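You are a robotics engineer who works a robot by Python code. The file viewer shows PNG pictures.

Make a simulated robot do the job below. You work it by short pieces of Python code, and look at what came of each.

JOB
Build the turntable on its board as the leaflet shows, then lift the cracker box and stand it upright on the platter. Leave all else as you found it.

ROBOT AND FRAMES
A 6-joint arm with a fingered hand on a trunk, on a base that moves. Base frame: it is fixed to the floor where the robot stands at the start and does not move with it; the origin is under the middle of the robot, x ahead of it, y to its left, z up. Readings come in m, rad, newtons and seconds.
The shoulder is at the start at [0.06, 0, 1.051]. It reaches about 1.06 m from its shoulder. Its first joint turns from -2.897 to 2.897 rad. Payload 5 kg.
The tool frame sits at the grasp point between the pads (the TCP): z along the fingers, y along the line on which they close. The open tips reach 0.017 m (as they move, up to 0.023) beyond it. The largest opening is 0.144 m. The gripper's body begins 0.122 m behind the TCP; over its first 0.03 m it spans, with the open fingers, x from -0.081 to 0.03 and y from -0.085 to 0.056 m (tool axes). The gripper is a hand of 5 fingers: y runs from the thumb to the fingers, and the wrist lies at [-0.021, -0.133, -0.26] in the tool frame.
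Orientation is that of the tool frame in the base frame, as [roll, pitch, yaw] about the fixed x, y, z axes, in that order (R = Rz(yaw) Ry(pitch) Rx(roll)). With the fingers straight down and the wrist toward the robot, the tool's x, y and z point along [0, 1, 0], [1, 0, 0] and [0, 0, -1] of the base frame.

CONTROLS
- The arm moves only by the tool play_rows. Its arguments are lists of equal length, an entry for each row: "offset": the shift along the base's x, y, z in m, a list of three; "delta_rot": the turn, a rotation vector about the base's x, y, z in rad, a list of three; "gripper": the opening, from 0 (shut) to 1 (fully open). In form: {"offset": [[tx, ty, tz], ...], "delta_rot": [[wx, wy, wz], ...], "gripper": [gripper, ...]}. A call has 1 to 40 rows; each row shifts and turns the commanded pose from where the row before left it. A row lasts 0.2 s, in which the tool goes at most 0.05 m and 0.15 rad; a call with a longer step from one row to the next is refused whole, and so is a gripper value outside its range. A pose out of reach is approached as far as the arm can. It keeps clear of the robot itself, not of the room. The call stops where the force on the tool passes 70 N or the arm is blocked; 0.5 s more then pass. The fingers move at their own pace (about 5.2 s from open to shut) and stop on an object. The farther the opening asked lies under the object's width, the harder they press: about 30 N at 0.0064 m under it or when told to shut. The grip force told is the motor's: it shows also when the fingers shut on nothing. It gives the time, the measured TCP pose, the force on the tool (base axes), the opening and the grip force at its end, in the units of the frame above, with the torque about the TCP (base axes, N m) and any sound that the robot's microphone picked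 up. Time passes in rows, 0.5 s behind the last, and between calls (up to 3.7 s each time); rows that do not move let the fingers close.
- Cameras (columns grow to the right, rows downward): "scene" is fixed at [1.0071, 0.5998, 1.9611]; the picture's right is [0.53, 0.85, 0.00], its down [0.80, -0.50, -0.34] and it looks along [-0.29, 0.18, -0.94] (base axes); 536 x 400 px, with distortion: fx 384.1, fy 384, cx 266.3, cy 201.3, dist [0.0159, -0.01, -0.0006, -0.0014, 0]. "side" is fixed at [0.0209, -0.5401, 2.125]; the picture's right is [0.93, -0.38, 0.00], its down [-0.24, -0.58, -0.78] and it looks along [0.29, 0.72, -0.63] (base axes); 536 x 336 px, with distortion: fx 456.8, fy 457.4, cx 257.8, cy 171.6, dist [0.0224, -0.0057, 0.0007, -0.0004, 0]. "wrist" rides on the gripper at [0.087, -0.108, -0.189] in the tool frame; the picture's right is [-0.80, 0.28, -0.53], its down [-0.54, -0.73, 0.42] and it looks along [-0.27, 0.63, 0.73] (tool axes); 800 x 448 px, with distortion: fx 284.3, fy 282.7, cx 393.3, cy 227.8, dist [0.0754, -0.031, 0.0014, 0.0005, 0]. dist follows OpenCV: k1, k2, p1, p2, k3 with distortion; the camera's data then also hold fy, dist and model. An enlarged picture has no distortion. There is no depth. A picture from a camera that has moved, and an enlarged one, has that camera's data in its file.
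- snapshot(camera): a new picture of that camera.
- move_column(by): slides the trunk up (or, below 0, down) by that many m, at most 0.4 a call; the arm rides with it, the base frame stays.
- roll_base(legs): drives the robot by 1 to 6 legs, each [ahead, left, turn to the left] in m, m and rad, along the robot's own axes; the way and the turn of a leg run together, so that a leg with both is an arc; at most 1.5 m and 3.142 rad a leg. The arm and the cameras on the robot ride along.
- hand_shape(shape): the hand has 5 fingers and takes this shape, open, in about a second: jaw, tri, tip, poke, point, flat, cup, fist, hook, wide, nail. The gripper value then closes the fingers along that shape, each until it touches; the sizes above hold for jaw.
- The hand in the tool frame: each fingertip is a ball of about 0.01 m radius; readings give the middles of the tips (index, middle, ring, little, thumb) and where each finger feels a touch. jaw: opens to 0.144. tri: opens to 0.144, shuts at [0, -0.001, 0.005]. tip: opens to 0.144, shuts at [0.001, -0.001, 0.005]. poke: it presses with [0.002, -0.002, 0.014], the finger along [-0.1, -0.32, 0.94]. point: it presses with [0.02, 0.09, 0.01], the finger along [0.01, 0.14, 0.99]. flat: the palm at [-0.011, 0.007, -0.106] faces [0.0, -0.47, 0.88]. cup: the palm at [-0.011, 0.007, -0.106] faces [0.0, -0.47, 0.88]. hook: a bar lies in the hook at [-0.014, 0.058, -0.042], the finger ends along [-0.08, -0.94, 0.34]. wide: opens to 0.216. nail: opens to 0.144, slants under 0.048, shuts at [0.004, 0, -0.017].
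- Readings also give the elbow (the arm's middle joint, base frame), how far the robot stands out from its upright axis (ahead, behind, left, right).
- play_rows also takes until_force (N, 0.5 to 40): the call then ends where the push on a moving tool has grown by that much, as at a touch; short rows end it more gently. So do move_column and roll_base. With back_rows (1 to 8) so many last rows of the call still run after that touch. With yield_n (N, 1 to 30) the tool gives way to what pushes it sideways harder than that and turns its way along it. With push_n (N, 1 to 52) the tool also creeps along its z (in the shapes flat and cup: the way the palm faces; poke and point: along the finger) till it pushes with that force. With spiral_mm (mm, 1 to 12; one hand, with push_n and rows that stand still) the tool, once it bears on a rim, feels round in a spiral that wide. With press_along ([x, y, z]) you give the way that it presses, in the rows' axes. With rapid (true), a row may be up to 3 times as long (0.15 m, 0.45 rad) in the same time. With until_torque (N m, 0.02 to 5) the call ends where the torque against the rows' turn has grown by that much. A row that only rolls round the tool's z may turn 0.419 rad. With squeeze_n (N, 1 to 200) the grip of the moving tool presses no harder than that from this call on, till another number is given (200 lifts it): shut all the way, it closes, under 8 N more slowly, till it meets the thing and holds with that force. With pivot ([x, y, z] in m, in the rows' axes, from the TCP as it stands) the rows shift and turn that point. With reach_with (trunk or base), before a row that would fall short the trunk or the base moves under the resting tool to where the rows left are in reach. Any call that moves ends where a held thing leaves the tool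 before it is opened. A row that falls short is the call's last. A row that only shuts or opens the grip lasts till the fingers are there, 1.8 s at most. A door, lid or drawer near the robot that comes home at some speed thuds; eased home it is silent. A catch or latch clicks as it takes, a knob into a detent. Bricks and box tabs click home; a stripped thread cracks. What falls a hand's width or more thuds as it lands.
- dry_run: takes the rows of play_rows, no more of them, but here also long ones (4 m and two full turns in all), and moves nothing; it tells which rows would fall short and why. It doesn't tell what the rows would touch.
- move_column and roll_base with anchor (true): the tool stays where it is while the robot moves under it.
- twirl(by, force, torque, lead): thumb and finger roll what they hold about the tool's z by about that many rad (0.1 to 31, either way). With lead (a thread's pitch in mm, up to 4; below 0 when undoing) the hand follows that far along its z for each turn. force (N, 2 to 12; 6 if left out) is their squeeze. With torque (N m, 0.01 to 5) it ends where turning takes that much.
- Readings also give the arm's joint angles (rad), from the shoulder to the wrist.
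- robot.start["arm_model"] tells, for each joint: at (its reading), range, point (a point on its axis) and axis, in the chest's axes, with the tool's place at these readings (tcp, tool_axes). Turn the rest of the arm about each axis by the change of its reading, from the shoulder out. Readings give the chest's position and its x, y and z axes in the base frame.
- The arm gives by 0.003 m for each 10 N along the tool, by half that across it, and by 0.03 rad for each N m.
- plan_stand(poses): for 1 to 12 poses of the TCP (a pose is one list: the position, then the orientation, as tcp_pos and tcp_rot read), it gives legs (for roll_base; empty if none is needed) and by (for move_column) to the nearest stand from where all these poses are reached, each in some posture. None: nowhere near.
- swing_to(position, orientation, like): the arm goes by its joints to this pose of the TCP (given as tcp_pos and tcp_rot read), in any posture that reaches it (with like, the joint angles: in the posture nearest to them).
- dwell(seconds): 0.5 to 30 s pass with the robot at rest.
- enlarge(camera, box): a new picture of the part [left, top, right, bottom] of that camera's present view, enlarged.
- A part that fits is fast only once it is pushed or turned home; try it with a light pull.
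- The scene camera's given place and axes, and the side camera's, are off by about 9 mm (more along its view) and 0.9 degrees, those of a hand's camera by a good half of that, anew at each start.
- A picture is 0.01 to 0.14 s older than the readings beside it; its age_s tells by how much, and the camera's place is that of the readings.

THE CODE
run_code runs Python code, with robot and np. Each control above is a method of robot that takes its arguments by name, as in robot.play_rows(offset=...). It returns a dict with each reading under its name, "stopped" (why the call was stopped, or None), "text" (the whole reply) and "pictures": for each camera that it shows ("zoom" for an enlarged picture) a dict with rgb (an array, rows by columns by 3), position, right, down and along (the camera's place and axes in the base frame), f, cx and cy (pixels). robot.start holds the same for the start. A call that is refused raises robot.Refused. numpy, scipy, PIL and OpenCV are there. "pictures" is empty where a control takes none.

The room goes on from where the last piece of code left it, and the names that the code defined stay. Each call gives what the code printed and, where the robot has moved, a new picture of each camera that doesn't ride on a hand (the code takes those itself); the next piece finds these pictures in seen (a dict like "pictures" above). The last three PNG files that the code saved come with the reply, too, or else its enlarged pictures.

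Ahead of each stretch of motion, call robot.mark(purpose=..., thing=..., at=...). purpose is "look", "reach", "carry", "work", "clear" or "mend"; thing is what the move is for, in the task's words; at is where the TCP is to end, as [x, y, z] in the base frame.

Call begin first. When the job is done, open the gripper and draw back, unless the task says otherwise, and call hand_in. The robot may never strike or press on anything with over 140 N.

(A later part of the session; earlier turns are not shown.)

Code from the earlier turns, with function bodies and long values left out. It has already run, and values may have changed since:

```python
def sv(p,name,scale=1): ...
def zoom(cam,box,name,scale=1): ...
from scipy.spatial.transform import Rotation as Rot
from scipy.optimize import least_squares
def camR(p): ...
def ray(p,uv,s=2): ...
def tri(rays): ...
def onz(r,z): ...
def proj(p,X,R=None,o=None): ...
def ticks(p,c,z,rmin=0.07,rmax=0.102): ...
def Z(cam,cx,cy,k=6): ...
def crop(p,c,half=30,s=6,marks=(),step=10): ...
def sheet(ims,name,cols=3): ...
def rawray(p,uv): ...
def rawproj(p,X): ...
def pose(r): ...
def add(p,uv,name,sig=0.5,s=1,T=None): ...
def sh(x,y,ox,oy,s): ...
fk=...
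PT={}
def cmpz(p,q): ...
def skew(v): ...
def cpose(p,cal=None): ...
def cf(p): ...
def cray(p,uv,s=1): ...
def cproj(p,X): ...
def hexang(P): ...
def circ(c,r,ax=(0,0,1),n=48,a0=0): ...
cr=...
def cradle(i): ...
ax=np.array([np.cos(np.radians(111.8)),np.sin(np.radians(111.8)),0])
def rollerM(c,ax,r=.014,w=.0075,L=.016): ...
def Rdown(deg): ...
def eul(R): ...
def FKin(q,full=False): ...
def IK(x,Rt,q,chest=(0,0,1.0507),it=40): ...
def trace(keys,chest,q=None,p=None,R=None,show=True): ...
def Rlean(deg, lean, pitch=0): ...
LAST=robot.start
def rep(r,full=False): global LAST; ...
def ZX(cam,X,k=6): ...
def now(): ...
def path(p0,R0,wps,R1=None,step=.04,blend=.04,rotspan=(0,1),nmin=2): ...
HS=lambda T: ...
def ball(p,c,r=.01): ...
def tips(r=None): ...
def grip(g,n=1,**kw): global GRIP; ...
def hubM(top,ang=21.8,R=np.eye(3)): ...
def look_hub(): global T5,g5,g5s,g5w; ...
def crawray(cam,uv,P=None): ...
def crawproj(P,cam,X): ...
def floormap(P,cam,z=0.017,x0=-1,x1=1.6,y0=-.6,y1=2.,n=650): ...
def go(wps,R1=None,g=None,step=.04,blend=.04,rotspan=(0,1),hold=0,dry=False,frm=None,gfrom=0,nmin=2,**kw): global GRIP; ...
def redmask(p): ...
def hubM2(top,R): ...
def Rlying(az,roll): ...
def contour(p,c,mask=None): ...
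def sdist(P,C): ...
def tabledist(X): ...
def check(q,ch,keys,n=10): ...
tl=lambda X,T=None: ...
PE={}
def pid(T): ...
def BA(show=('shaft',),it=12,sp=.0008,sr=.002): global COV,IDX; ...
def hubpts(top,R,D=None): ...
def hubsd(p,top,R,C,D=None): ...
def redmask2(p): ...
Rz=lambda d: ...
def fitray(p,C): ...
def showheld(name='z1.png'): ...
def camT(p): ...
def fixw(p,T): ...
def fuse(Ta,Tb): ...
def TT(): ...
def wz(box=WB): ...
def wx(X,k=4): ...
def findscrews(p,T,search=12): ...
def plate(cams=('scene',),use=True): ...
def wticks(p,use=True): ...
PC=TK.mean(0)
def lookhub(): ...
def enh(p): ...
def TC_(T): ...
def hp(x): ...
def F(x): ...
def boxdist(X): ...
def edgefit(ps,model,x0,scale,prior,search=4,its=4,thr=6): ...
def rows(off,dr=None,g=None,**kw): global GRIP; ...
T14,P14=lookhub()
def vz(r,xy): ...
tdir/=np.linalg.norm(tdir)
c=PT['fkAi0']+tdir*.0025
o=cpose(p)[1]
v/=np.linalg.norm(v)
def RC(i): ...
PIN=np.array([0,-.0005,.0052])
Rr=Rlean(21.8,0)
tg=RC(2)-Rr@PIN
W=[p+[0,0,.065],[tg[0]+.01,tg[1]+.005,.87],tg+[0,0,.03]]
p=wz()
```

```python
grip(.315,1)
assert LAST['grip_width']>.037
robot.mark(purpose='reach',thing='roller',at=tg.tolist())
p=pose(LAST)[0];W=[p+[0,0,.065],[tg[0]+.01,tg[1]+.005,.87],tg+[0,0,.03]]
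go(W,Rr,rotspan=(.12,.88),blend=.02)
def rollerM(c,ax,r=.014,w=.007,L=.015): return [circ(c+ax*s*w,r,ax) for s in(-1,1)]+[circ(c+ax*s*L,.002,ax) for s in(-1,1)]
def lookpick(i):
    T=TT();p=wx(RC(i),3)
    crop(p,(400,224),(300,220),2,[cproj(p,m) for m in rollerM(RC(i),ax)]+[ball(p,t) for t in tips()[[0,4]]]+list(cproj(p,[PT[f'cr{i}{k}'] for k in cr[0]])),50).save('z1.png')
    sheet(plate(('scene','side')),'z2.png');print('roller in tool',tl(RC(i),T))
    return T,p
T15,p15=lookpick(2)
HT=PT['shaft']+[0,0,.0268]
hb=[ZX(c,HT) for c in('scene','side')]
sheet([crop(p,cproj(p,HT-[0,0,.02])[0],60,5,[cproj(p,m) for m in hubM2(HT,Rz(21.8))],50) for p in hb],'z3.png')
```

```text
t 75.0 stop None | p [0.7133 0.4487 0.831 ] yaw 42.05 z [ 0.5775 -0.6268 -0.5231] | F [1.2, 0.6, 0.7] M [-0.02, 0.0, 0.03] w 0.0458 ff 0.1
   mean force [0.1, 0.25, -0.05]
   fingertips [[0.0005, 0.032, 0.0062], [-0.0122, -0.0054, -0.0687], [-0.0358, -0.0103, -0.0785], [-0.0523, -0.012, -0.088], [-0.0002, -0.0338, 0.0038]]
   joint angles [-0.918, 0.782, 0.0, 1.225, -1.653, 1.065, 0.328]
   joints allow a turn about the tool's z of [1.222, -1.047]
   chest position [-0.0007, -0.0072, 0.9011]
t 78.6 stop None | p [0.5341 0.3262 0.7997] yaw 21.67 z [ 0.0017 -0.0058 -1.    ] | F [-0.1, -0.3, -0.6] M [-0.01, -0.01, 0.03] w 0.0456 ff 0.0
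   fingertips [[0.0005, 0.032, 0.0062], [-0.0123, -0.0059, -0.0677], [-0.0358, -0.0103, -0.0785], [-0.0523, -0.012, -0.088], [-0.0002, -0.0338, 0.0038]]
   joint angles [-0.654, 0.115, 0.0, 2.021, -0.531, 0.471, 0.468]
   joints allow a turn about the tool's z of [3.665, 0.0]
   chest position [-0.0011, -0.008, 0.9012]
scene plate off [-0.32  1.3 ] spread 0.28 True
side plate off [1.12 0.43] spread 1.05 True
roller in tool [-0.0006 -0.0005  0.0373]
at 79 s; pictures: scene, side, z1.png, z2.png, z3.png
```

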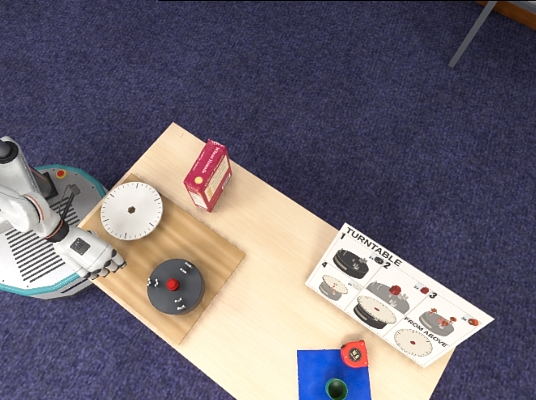

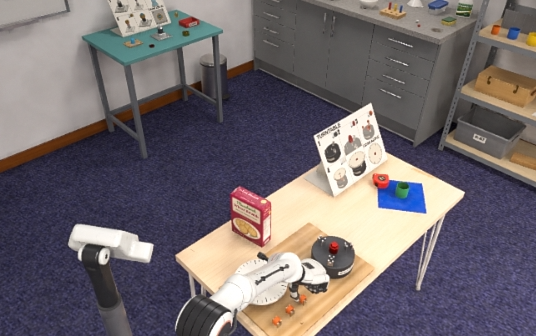

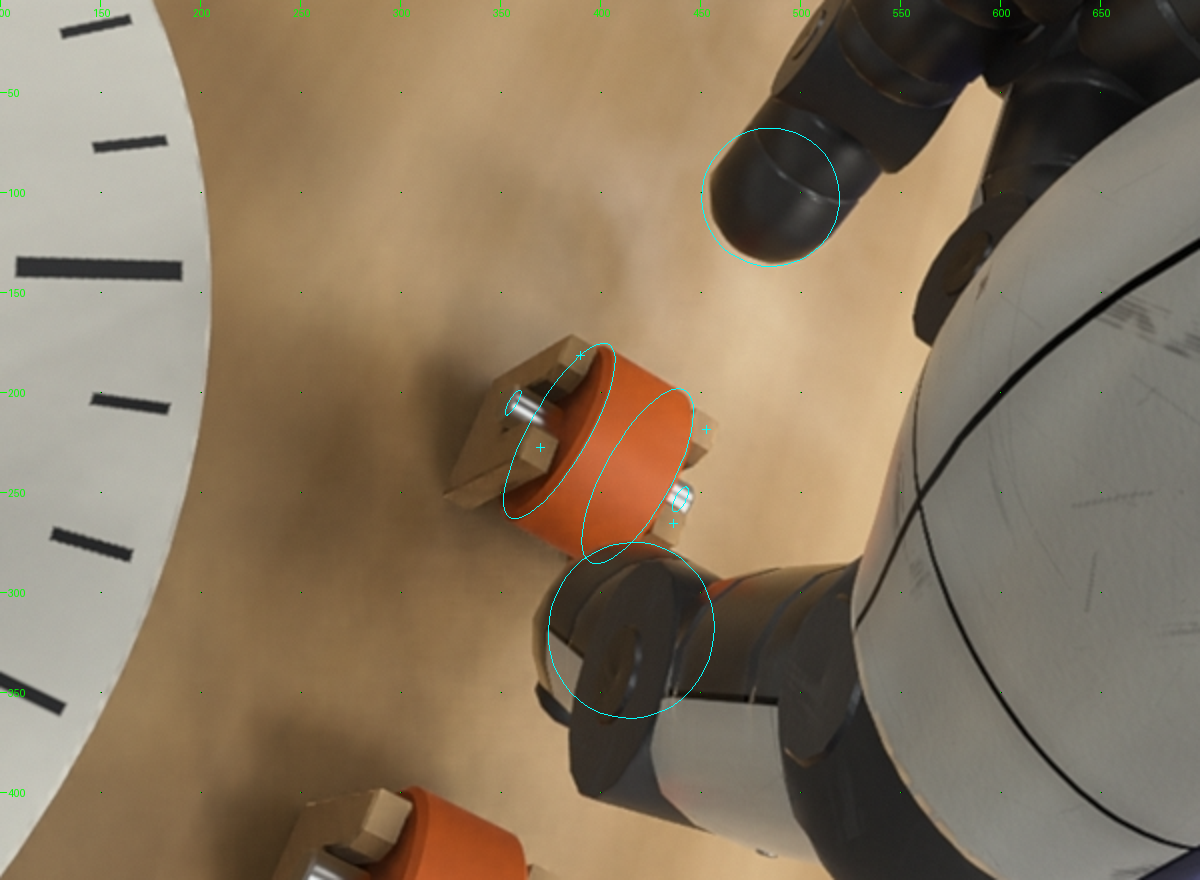

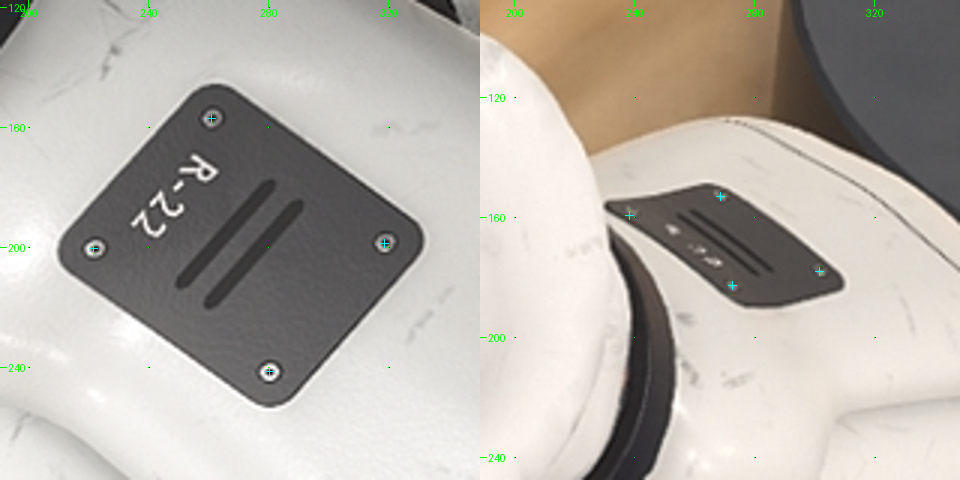

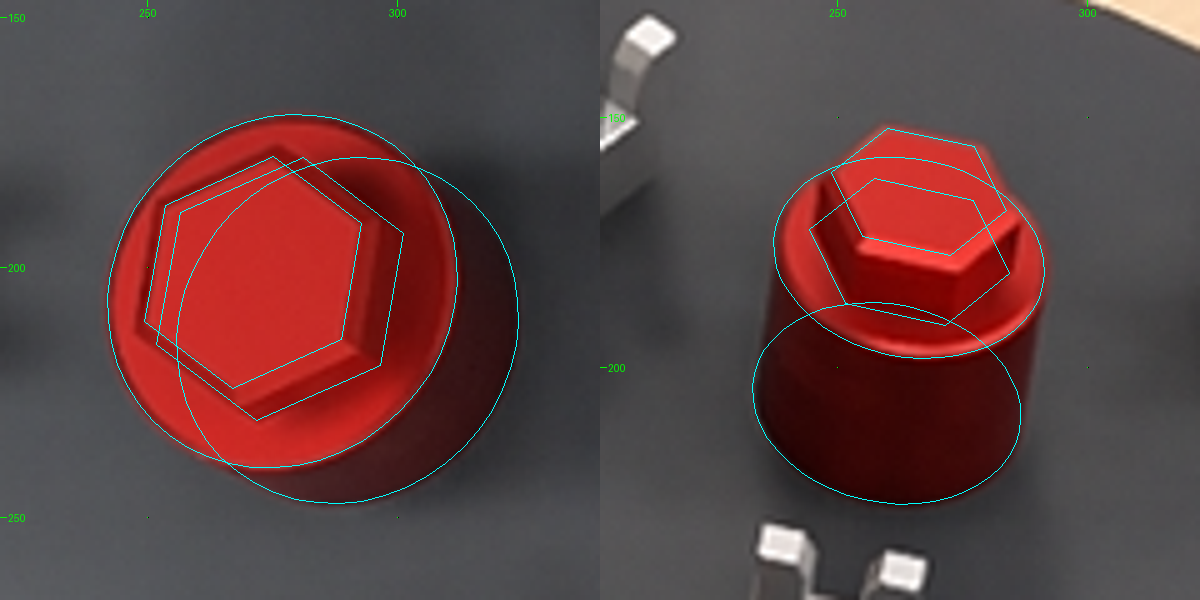

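```python
for k,q in {'fp':(577,354),'fm':(538,452),'np':(703,429),'nm':(670,527)}.items(): add(p15,sh(*q,100,4,2),f'cr2{k}',1.2)
wticks(wx(PC,2))
import io,contextlib
def qBA():
    with contextlib.redirect_stdout(io.StringIO()) as f: BA(('shaft',),sp=.0007,sr=.0015,it=6)
    print('\n'.join(l for l in f.getvalue().split('\n') if l.startswith((' res','rms','shaft'))),'PE',(PE.get(pid(TT()),np.zeros(6))*1000).round(1))
qBA();Tc=TC_(TT());print(tl(RC(2),Tc))
tg=RC(2)-Rr@PIN
go([tg],Rr,.27,frm=Tc,step=.012)
T16,p16=lookpick(2)
```

```text
ticks 10 [-2.5681 -0.2894]
rms 0.35431303608098036 step 1.3320360931743617e-13
shaft [0.7165 0.4464 0.8247] [0.0008 0.0006 0.0008] PE [ 0.5 -0.3 -0.   0.3 -0.5  0.2]
[-0.     -0.001   0.0371]
t 79.8 stop None | p [0.5326 0.3235 0.7669] yaw 21.67 z [ 0.0017 -0.0058 -1.    ] | F [-0.4, 0.6, -0.8] M [0.0, 0.01, 0.0] w 0.039 ff 0.1
   fingertips [[0.0008, 0.0291, 0.006], [-0.0123, -0.0059, -0.0677], [-0.035, -0.0104, -0.0776], [-0.0518, -0.0123, -0.087], [0.0001, -0.0295, 0.0042]]
   joint angles [-0.653, 0.157, 0.0, 2.059, -0.597, 0.389, 0.583]
   joints allow a turn about the tool's z of [3.665, 0.0]
   chest position [-0.001, -0.008, 0.9012]
scene plate off [-0.69  2.28] spread 0.17 True
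side plate off [1.98 0.17] spread 0.28 True
roller in tool [0.0002 0.0012 0.0047]
at 80 s; pictures: scene, side, z1.png, z2.png
```

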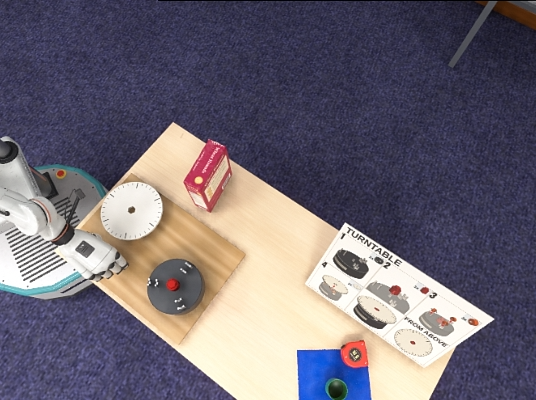

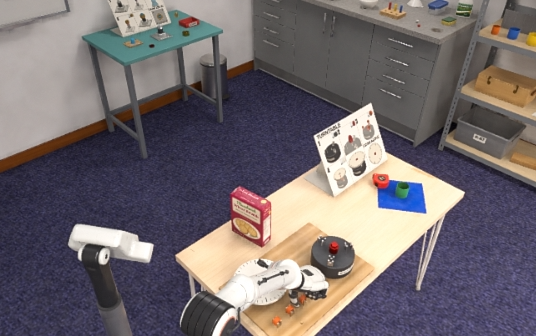

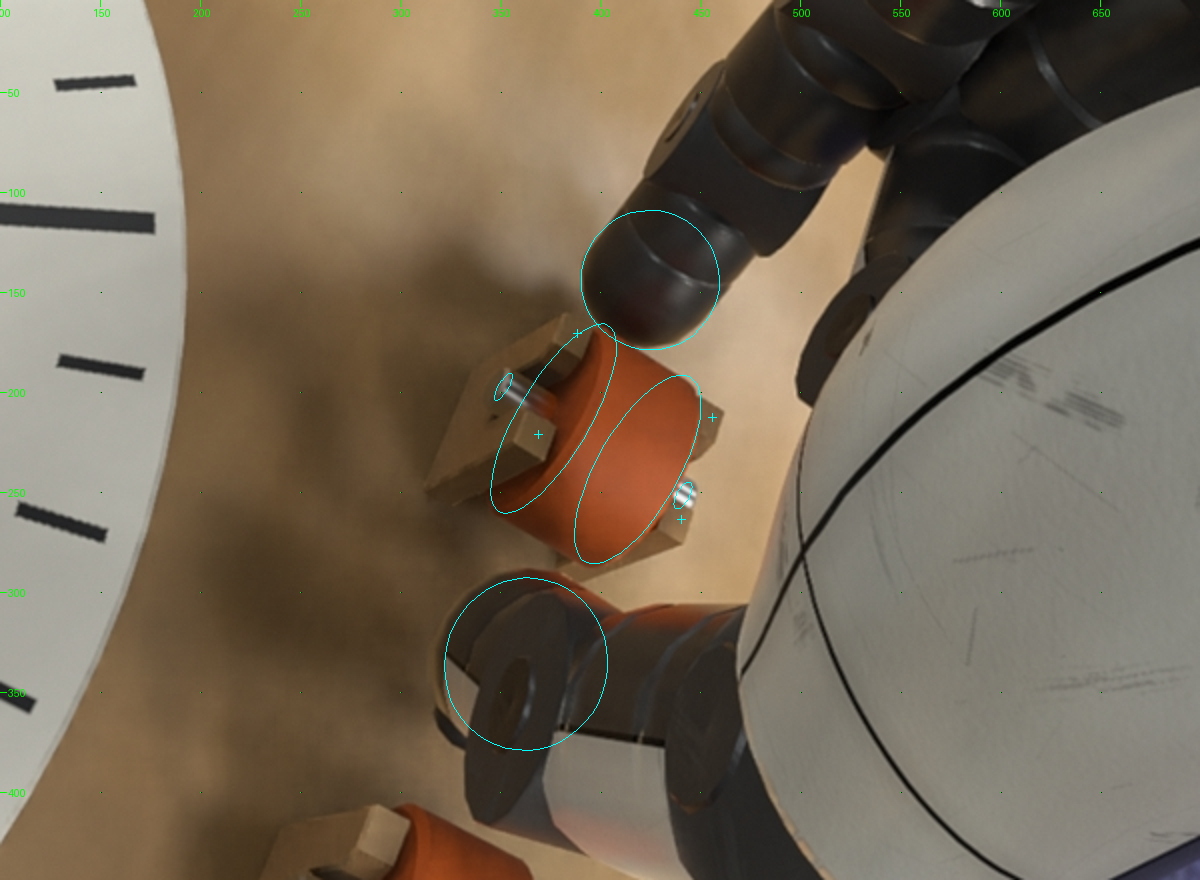

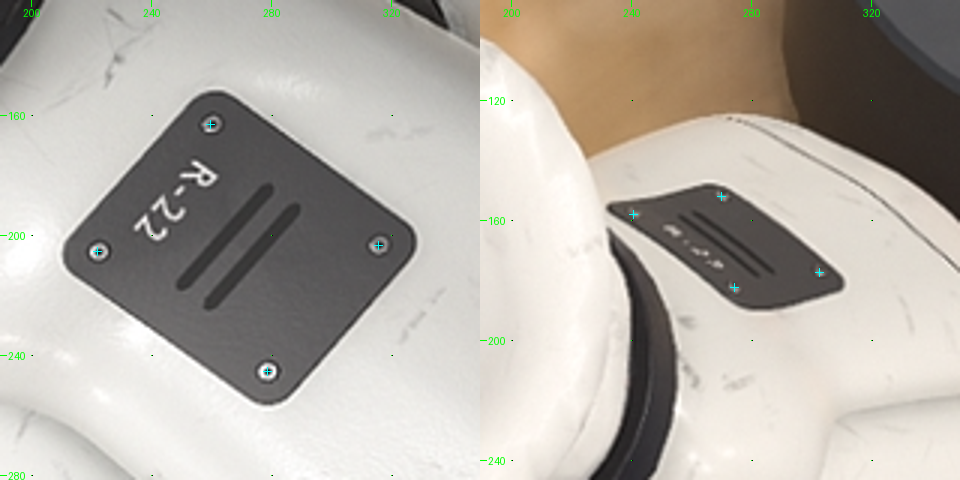

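```python
for k,q in {'fp':(571,334),'fm':(535,437),'np':(708,418),'nm':(676,522)}.items(): add(p16,sh(*q,100,4,2),f'cr2{k}',1.2)
qBA();Tc=TC_(TT());print(tl(RC(2),Tc))
rc_t=tl(RC(2),Tc);ra_t=Tc[1].T@ax
grip(0,2,squeeze_n=4.5)
def showroll(name='z1.png'):
    T=TT();p=wz([310,250,443,324])
    crop(p,(400,224),(300,220),2,[cproj(p,m) for m in rollerM(T[0]+T[1]@rc_t,T[1]@ra_t)],50).save(name);return p
p17=showroll()
```

```text
rms 0.3525321006822425 step 9.953873199573274e-14
shaft [0.7163 0.4464 0.8248] [0.0008 0.0006 0.0008] PE [ 0.6 -0.3  0.1  1.   0.7  0.1]
[0.0008 0.0006 0.0047]
t 81.5 stop None | p [0.534  0.3252 0.7686] yaw 21.73 z [-0.0059 -0.0002 -1.    ] | F [2.3, 0.8, -0.5] M [-0.01, -0.03, 0.01] w 0.0217 ff 4.4
   mean force [0.85, 0.71, 0.21]
   fingertips [[0.0011, 0.0197, 0.0057], [-0.0116, -0.0043, -0.0778], [-0.0345, -0.0091, -0.0877], [-0.0521, -0.0092, -0.0959], [-0.0003, -0.0234, 0.0038]]
   touch [[0.0008, 0.0132, 0.0053], None, None, None, [0.0003, -0.0143, 0.0041]]
   joint angles [-0.649, 0.161, 0.0, 2.053, -0.567, 0.391, 0.553]
   joints allow a turn about the tool's z of [3.665, 0.0]
   chest position [-0.0009, -0.008, 0.9012]
at 81 s; pictures: scene, side, z1.png
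```

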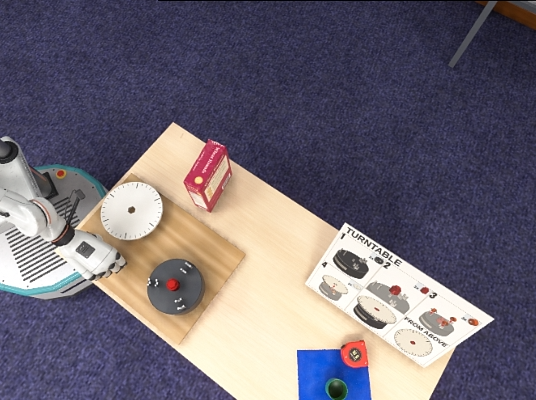

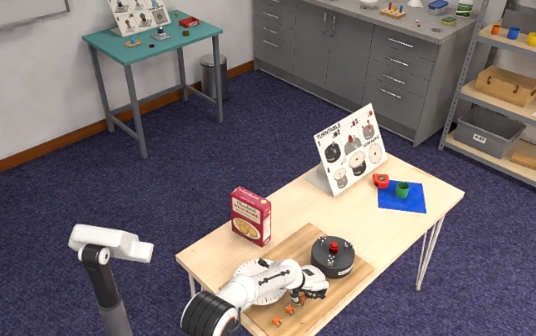

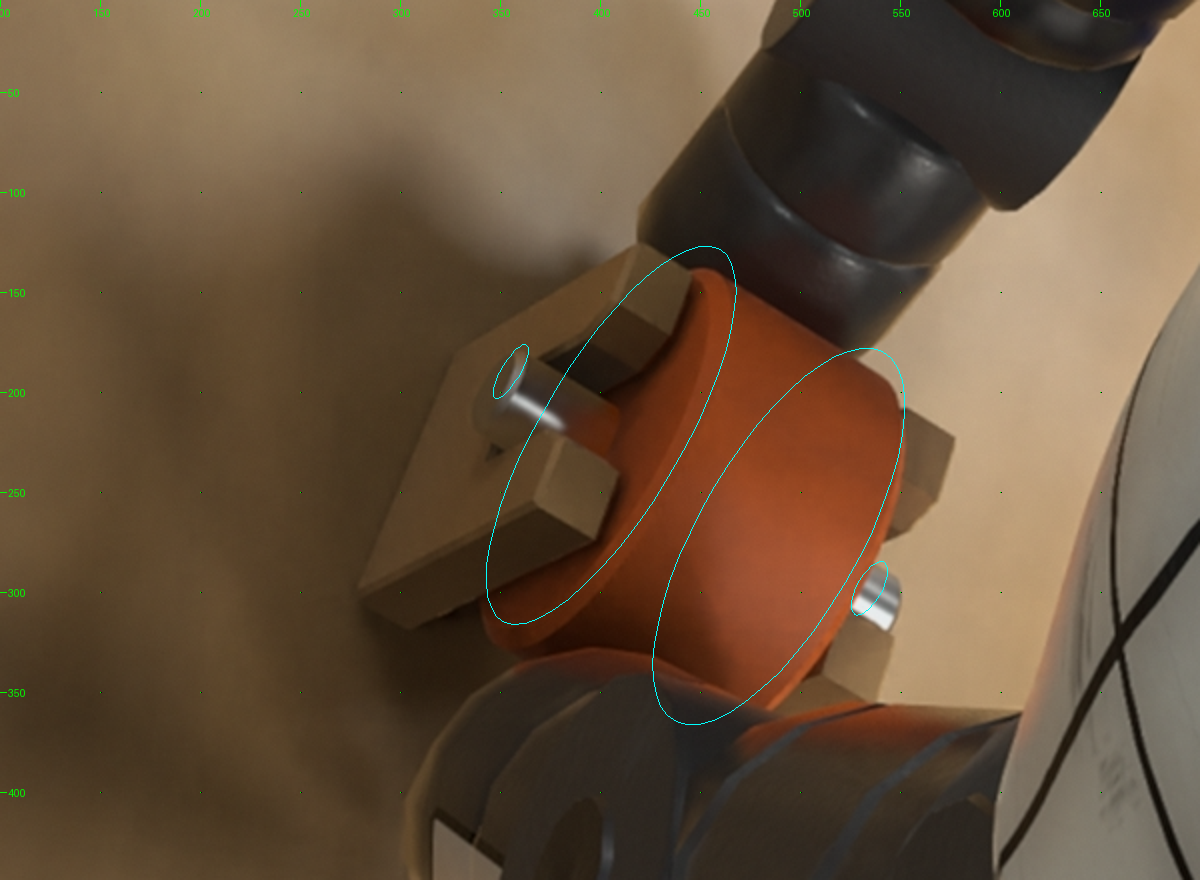

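```python
def rollerM(c,ax,r=.0138,w=.007,L=.016): return [circ(c+ax*s*w,r,ax) for s in(-1,1)]+[circ(c+ax*s*L,.0025,ax) for s in(-1,1)]
FA={'A':111.8,'B':51.8,'C':171.8}
def FC(k): return np.mean([PT[f'fk{k}{j}'] for j in('i0','i1','o0','o1')],0)-[0,0,.0092]
def fax(k): a=np.radians(FA[k]);return np.array([np.cos(a),np.sin(a),0])
robot.mark(purpose='carry',thing='roller',at=(FC('B')+[0,0,.005]).tolist())
rows([[0,0,.004],[0,0,.007],[0,0,.01],[0,0,.01]])
rc_t=rc_t+[0,-.0015,0]
p18=showroll()
```

```text
t 83.4 stop None | p [0.5343 0.3257 0.799 ] yaw 21.73 z [-0.0059 -0.0002 -1.    ] | F [-0.5, -0.3, -0.2] M [0.0, -0.02, 0.0] w 0.0215 ff 4.5
   fingertips [[0.0011, 0.0197, 0.0057], [-0.0117, -0.0037, -0.08], [-0.0359, -0.0085, -0.0888], [-0.0518, -0.0088, -0.0966], [0.0003, -0.0251, 0.0038]]
   touch [[0.0016, 0.0116, 0.0059], None, None, None, [0.0, -0.0145, 0.004]]
   joint angles [-0.649, 0.12, 0.0, 2.018, -0.504, 0.471, 0.443]
   joints allow a turn about the tool's z of [3.665, 0.0]
   chest position [-0.001, -0.008, 0.9012]
at 83 s; pictures: scene, side, z1.png
```

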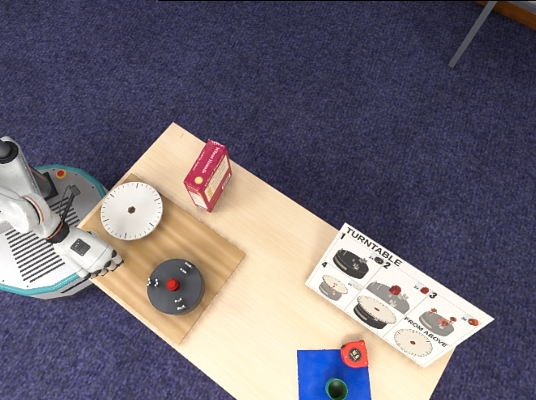

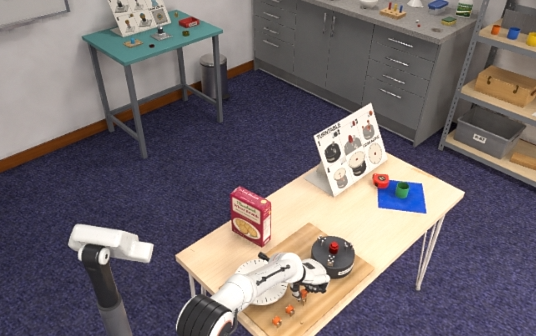

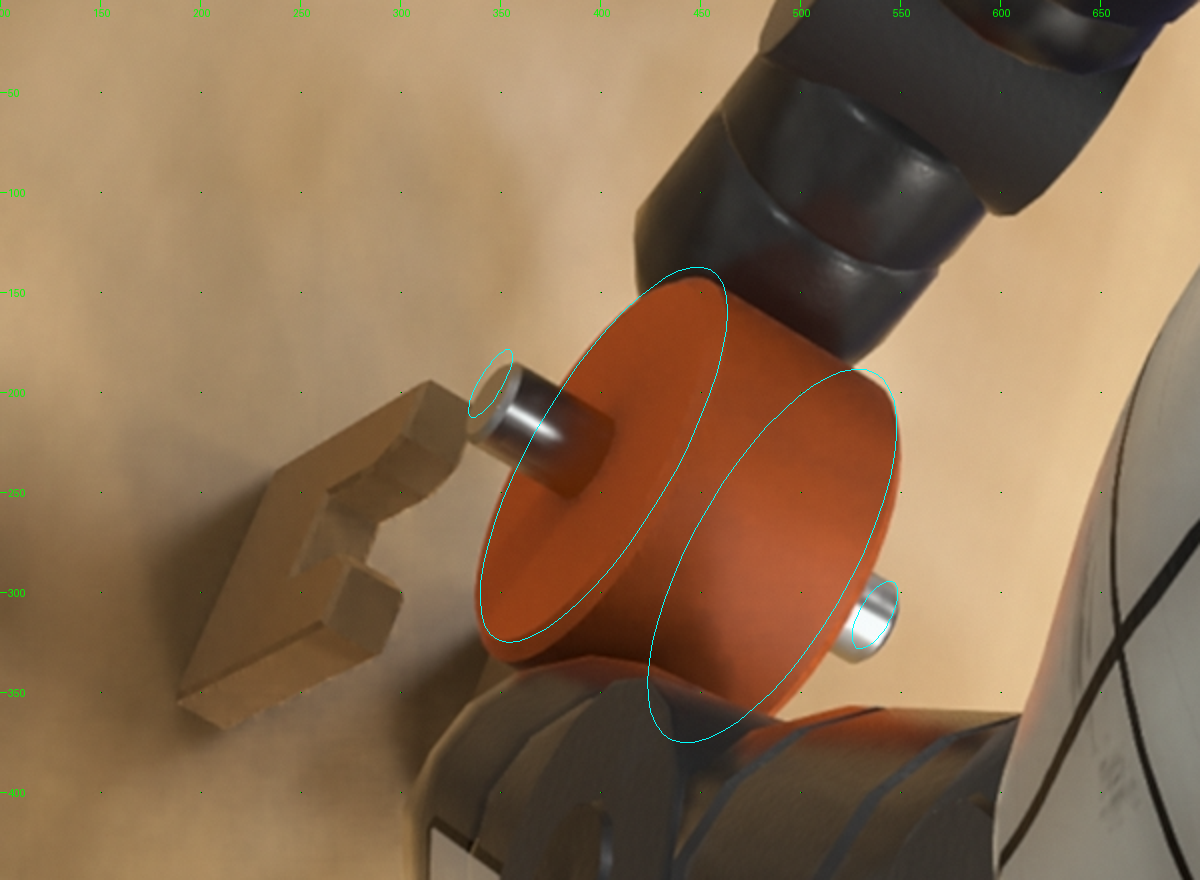

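```python
def rollerM(c,ax,r=.0138,w=.007,L=.0158): return [circ(c+ax*s*w,r,ax) for s in(-1,1)]+[circ(c+ax*s*L,.003,ax) for s in(-1,1)]
def fitroll(p,e1,e2,zc):
    global rc_t,ra_t
    T=p['T'];E=np.array([sh(*e1,100,4,2),sh(*e2,100,4,2)]);a0=ra_t.copy()
    def un(x): return x[:3],Rot.from_rotvec(x[3:]).apply(a0)
    def F(x):
        c,a=un(x);return np.r_[(cproj(p,[T[0]+T[1]@(c+s*a*.0158) for s in(1,-1)])-E).ravel(),(c[2]-zc)/.0004,x[3:]/.015]
    S=least_squares(F,np.r_[rc_t,0,0,0],x_scale=[.001]*3+[.02]*3);rc_t,ra_t=un(S.x);print(rc_t,ra_t,S.fun.round(1))
fitroll(p18,(493,402),(875,622),.0049)
def Rplace(k,lean):
    R=Rlean(FA[k]-90,lean);v=R@ra_t;w=np.cross(v,fax(k));return Rot.from_rotvec(w).as_matrix()@R
def lookplace(k):
    T=TT();p=wx(FC(k)+[0,0,.015],4.5);c=T[0]+T[1]@rc_t
    F4=[PT[f'fk{k}{j}'] for j in('i0','i1','o0','o1')]
    print({j:((cproj(p,x)[0]-[100,4]+.5)*2-.5).round() for j,x in zip(('i0','i1','o0','o1','hub'),F4+[HT])})
    crop(p,(400,224),(300,220),2,[cproj(p,m) for m in rollerM(c,T[1]@ra_t)]+list(cproj(p,F4+[HT])),50).save('z1.png')
    ims=plate(('scene',));ps=[ZX(cm,c) for cm in('scene','side')]
    sheet(ims+[crop(q,cproj(q,c-[0,0,.01])[0],48,5,[cproj(q,m) for m in rollerM(c,T[1]@ra_t)]+list(cproj(q,F4)),20) for q in ps],'z2.png')
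    return T,p,ps
Rq=Rplace('B',0);tg=FC('B')+[0,0,.027]-Rq@rc_t;p=TT()[0]
W=[[p[0]+.01,p[1]+.005,.875],[tg[0],tg[1],.885],tg]
print(check(np.array(LAST['joint angles']),LAST['chest position'],[(W[0],pose(LAST)[1]),(W[1],Rq),(tg,Rq)]))
go(W,Rq,frm=TT(),step=.03,blend=.03,rotspan=(.05,.9))
T19,p19,ps19=lookplace('B')
```

```text
[ 0.0003 -0.0015  0.0049] [ 0.9999 -0.0165 -0.002 ] [-0.1 -0.4  0.1  0.4  0.1 -0.  -0.1 -1. ]
(array([-0.7582,  0.8025,  0.    ,  0.8637, -1.1697,  1.7036,  1.0041]), np.float64(9.832845254046304e-06), np.float64(0.05198955298030734), np.float64(0.559772426004534), np.float64(0.18260610925654897))
t 87.2 stop None | p [0.6806 0.3975 0.8599] yaw -38.89 z [ 0.0042 -0.0085 -1.    ] | F [-0.1, 0.0, 0.2] M [0.0, -0.02, 0.0] w 0.0206 ff 4.2
   fingertips [[0.0011, 0.0202, 0.0065], [-0.0117, -0.0037, -0.08], [-0.0359, -0.0085, -0.0888], [-0.0518, -0.0088, -0.0966], [0.0007, -0.0231, 0.004]]
   touch [[0.0004, 0.0135, 0.0066], None, None, None, [-0.0009, -0.0148, 0.0041]]
   joint angles [-0.771, 0.792, 0.0, 0.878, -1.171, 1.693, 1.009]
   joints allow a turn about the tool's z of [0.175, -2.443]
   chest position [-0.0005, -0.0075, 0.9012]
{'i0': array([444., 483.]), 'i1': array([501., 339.]), 'o0': array([642., 594.]), 'o1': array([690., 450.]), 'hub': array([65., 80.])}
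scene plate off [ 1.43 -0.08] spread 0.38 True
at 87 s; pictures: scene, side, z1.png, z2.png
```

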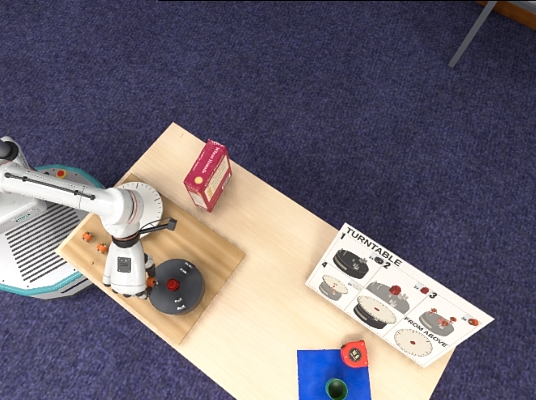

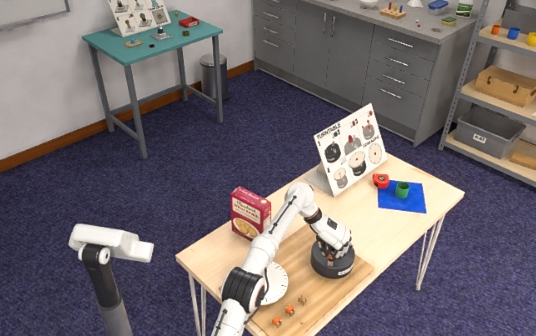

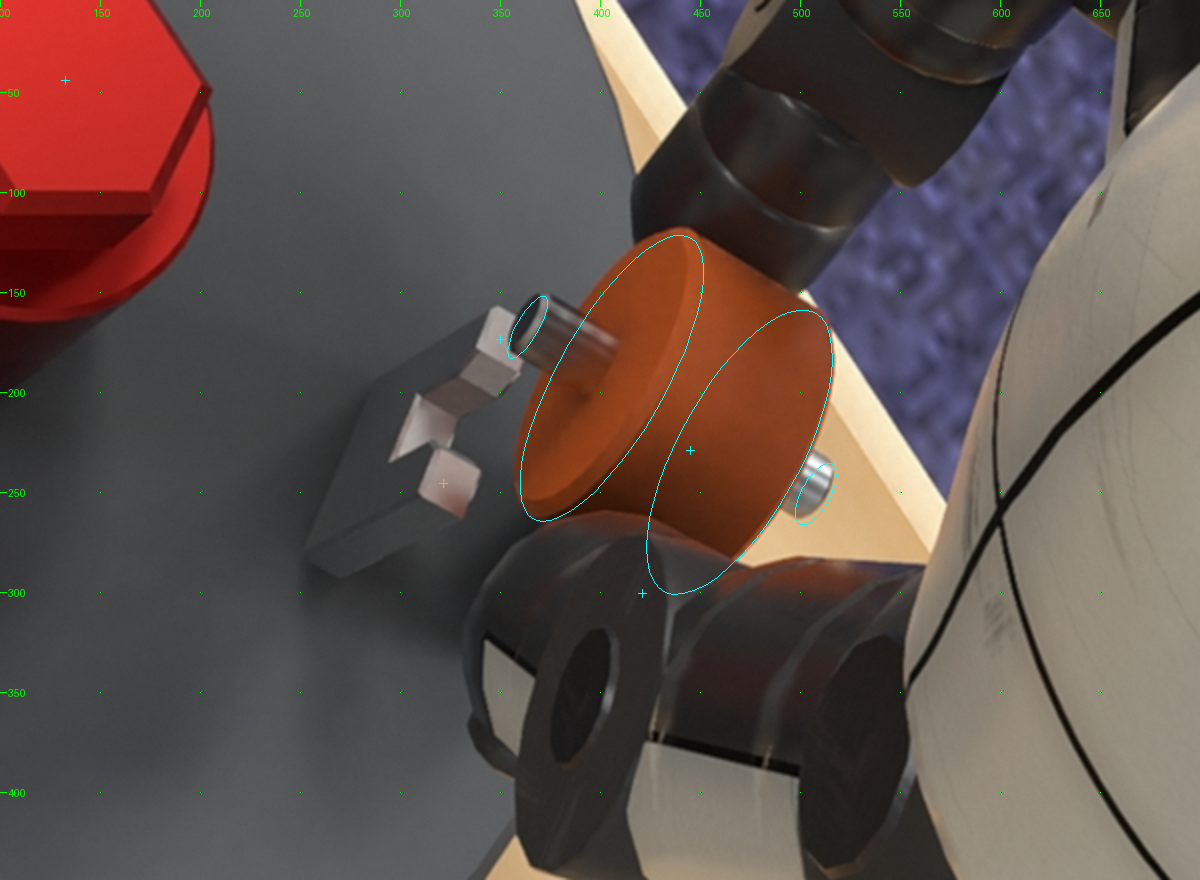

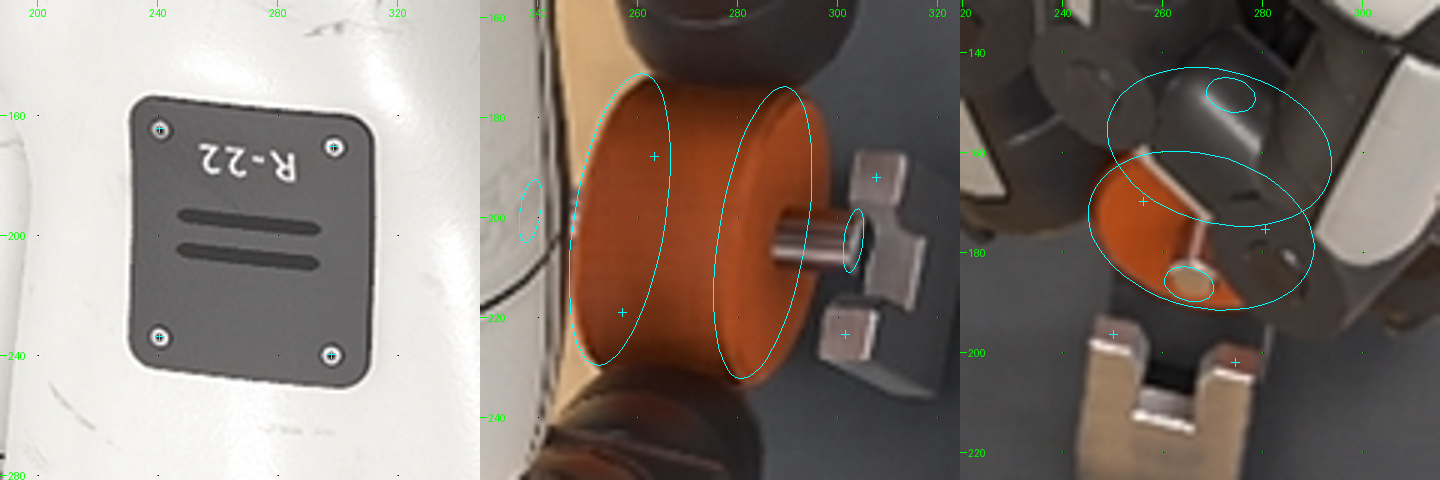

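```python
def refine(k,p,F,e1,e2,zc=.0052):
    for j,q in F.items(): add(p,sh(*q,100,4,2),f'fk{k}{j}',1.2)
    qBA();fitroll(p,e1,e2,zc);Tc=TC_(TT());c=Tc[0]+Tc[1]@rc_t;a=Tc[1]@ra_t;d=c-FC(k)
    print('off along axle %.2f across %.2f z %.1f mm'%(d@fax(k)*1e3,d@np.cross(fax(k),[0,0,1])*1e3,d[2]*1e3),'turn deg',np.degrees(np.cross(a,fax(k))))
    return d,np.cross(a,fax(k)),c,a
d,w,c,a=refine('B',p19,{'i0':(450,482),'i1':(505,339)},(529,324),(815,486))
sheet([crop(q,cproj(q,c-[0,0,.01])[0],48,7,[cproj(q,m) for m in rollerM(c,a)],20) for q in ps19],'z2.png')
```

```text
rms 0.3509649300134674 step 2.0938983527086685e-14
shaft [0.7161 0.4463 0.825 ] [0.0006 0.0005 0.0008] PE [ 0.1  0.2 -0.2 -0.1  0.3 -0. ]
[ 0.0002 -0.001   0.0053] [ 0.9996 -0.0265 -0.0054] [-0.3 -0.4  0.4  0.4  0.2  0.   0.2 -0.7]
off along axle -0.03 across 1.32 z 26.2 mm turn deg [-0.0874  0.0688 -0.78  ]
at 87 s; pictures: z2.png
```

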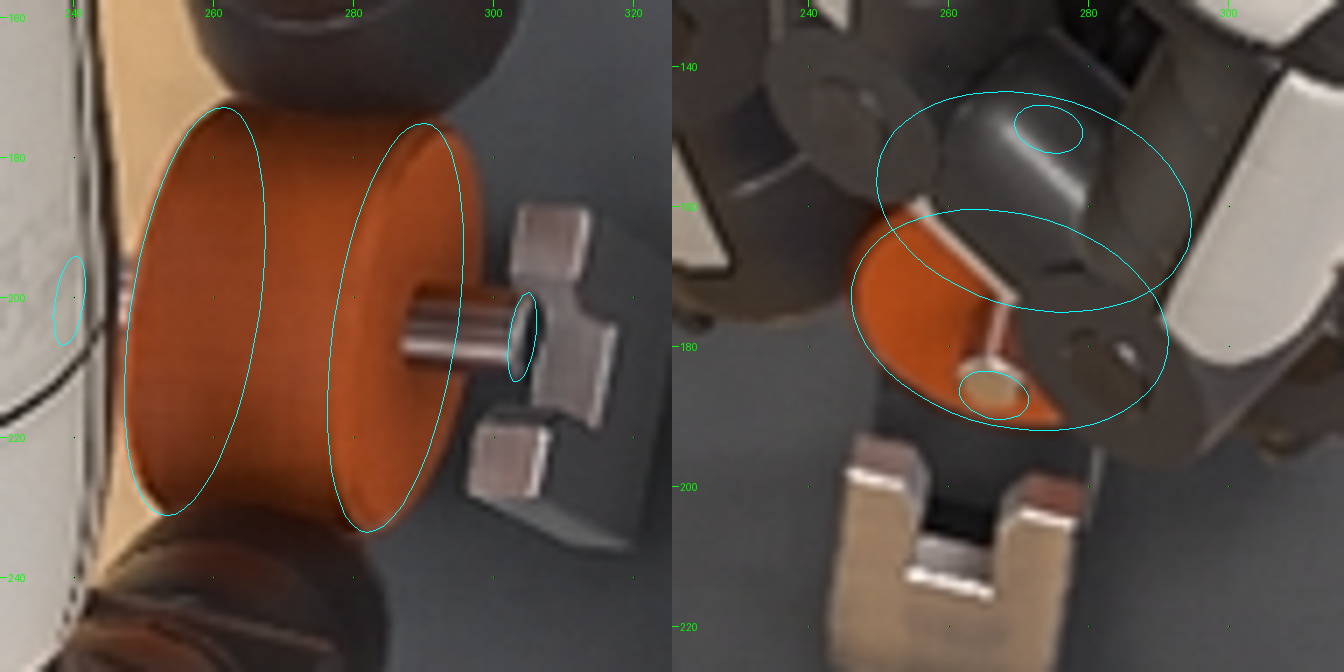

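```python
def insert(d,w,extra=.0008,f=3):
    h=d[2]+extra;n=int(np.ceil((h-.003)/.003))
    off=[[-d[0]*.7,-d[1]*.7,-.001],[-d[0]*.3,-d[1]*.3,-.002]]+[[0,0,-(h-.003)/n]]*n
    dr=[list(w)]+[[0,0,0]]*(n+1)
    return rows(off,dr,until_force=f)
dd=d.copy();dd[:2]=(d*.87+fax('B')*.0003)[:2];dd[2]+=.0003
insert(dd,w*.9)
T20,p20,ps20=lookplace('B')
```

```text
t 90.2 stop stopped in row 11: the force on the tool changed by as much as was asked; the commanded pose now lies on the row's line, as far along as the tool got | p [0.6789 0.3966 0.8324] yaw -39.81 z [ 0.0005 -0.0082 -1.    ] | F [-0.5, 0.3, 0.8] M [0.0, -0.03, 0.01] w 0.021 ff 4.9
   fingertips [[0.0011, 0.0202, 0.0065], [-0.0117, -0.0037, -0.08], [-0.0359, -0.0085, -0.0888], [-0.0518, -0.0088, -0.0966], [0.0007, -0.0231, 0.004]]
   touch [[0.001, 0.0125, 0.0064], None, None, None, [0.0005, -0.0154, 0.0043]]
   joint angles [-0.773, 0.801, 0.0, 0.925, -1.159, 1.651, 1.073]
   joints allow a turn about the tool's z of [0.349, -2.443]
   chest position [-0.0006, -0.0075, 0.9011]
   stopped in row 11 the force on the tool changed by as much as was asked; the commanded pose now lies on the row's line, as far along as the tool got
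{'i0': array([432., 489.]), 'i1': array([485., 335.]), 'o0': array([644., 608.]), 'o1': array([687., 455.]), 'hub': array([24., 43.])}
scene plate off [ 0.01 -0.81] spread 0.36 True
at 90 s; pictures: scene, side, z1.png, z2.png
```

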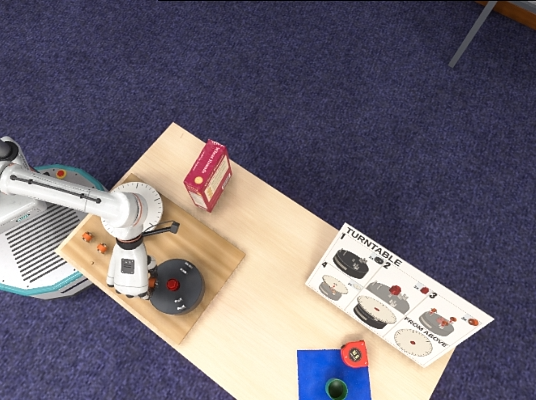

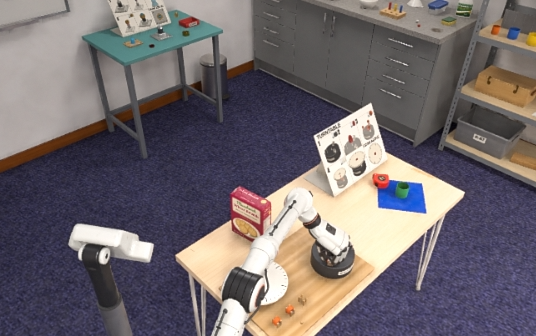

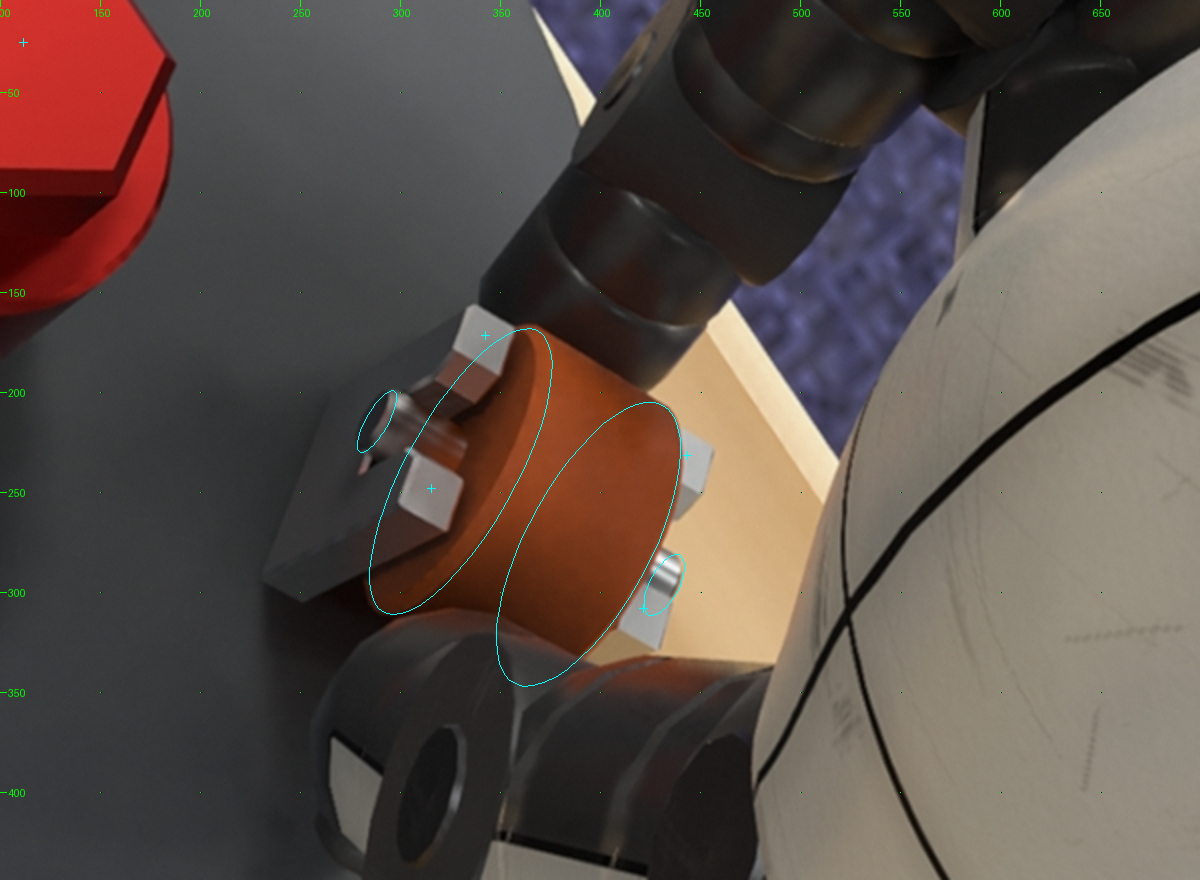

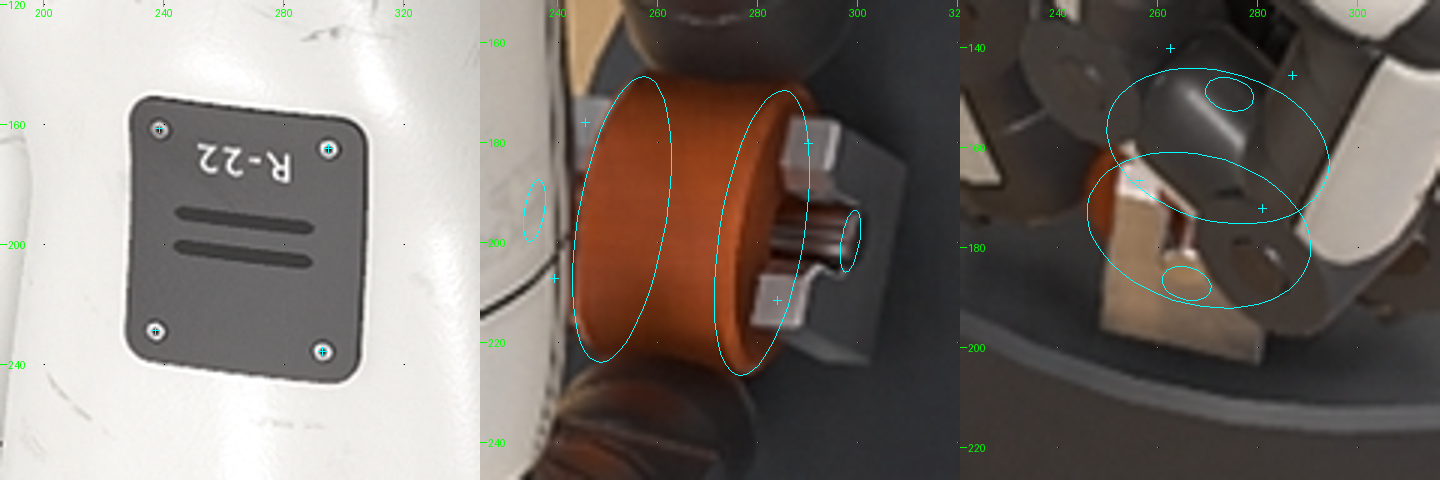

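```python
for j,q in {'i0':(431,490),'i1':(484,340),'o0':(645,615)}.items(): add(p20,sh(*q,100,4,2),f'fkB{j}',1.2 if j[0]=='i' else 2)
qBA()
def topick(i,lean):
    global Rr
    p=TT()[0];robot.mark(purpose='clear',thing='roller',at=(p+[0,0,.05]).tolist())
    grip(.29,1);assert LAST['grip_width']>.034
    Rr=Rlean(21.8,lean);tg=RC(i)-Rr@PIN
    robot.mark(purpose='reach',thing='roller',at=tg.tolist())
    W=[p+[0,0,.06],[tg[0]+.01,tg[1]+.005,.87],tg+[0,0,.028]]
    c=check(np.array(LAST['joint angles']),LAST['chest position'],[(W[0],pose(LAST)[1]),(W[1],Rr),(tg,Rr)]);print(c);assert c[1]<1e-3 and c[3]>.08
    go(W,Rr,frm=TT(),rotspan=(.12,.88),blend=.025)
PIN=np.array([.0003,-.001,.005])
R_=Rlean(81.8,22);print(check(np.array([-.9,.12,0,2.16,-1.26,.81,.95]),LAST['chest position'],[((.48,.31,.88),Rlean(21.8,22)),(FC('C')+[0,0,.055],R_),(FC('C'),R_)]))
topick(1,22)
T21,p21=lookpick(1)
def lookbase(ks,name='z3.png'):
    ps=[ZX(c,HT) for c in('scene','side')]
    sheet([crop(p,cproj(p,HT-[0,0,.02])[0],(200,160),2,[cproj(p,m) for k in ks for m in rollerM(FC(k),fax(k))]+list(cproj(p,[PT['fk'+k] for k in fk])),100) for p in ps],name);return ps
lookbase('B')
```

```text
rms 0.3534075504164332 step 7.819482103266855e-15
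shaft [0.716  0.4462 0.825 ] [0.0005 0.0004 0.0007] PE [ 0.1  0.1  0.5 -0.2 -0.8 -0.1]
(array([-0.4859,  0.8392,  0.    ,  0.9043,  0.219 ,  0.9037, -1.5371]), np.float64(8.191707970118574e-07), np.float64(0.05449983536463338), np.float64(0.42073010573844183), np.float64(0.1447000267834977))
t 91.7 stop None | p [0.678  0.3958 0.8332] yaw -39.92 z [ 0.0011 -0.0074 -1.    ] | F [0.0, 1.1, -0.4] M [0.02, -0.01, 0.02] w 0.043 ff 0.0
   mean force [0.21, 0.14, 0.51]
   fingertips [[0.0004, 0.0301, 0.0059], [-0.0118, -0.0039, -0.0695], [-0.0362, -0.0077, -0.0812], [-0.0525, -0.0092, -0.0924], [0.0005, -0.0333, 0.0041]]
   joint angles [-0.775, 0.798, 0.0, 0.929, -1.159, 1.651, 1.075]
   joints allow a turn about the tool's z of [0.349, -2.443]
   chest position [-0.0005, -0.0075, 0.9011]
(array([-0.9122,  0.1261,  0.    ,  2.1352, -1.2504,  0.8349,  0.9384]), np.float64(5.619355702267142e-06), np.float64(0.05012412666407884), np.float64(0.4304217968239783), np.float64(0.13904311786942825))
t 96.1 stop None | p [0.4748 0.3039 0.7956] yaw 21.68 z [ 0.1313 -0.348  -0.9283] | F [0.6, 0.1, 0.0] M [0.0, 0.03, 0.01] w 0.043 ff 0.1
   fingertips [[0.0004, 0.0301, 0.0059], [-0.012, -0.0048, -0.0682], [-0.0349, -0.0103, -0.0794], [-0.0518, -0.0117, -0.0879], [0.0005, -0.0333, 0.0041]]
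   joint angles [-0.92, 0.084, 0.0, 2.098, -1.176, 0.88, 0.813]
   joints allow a turn about the tool's z of [3.316, -2.618]
   chest position [-0.0012, -0.0079, 0.9011]
scene plate off [-0.59  0.09] spread 0.11 True
side plate off [-58.77 -39.44] spread 175.2 False
roller in tool [ 0.0101 -0.0021  0.0319]
at 96 s; pictures: scene, side, z1.png, z2.png, z3.png
```

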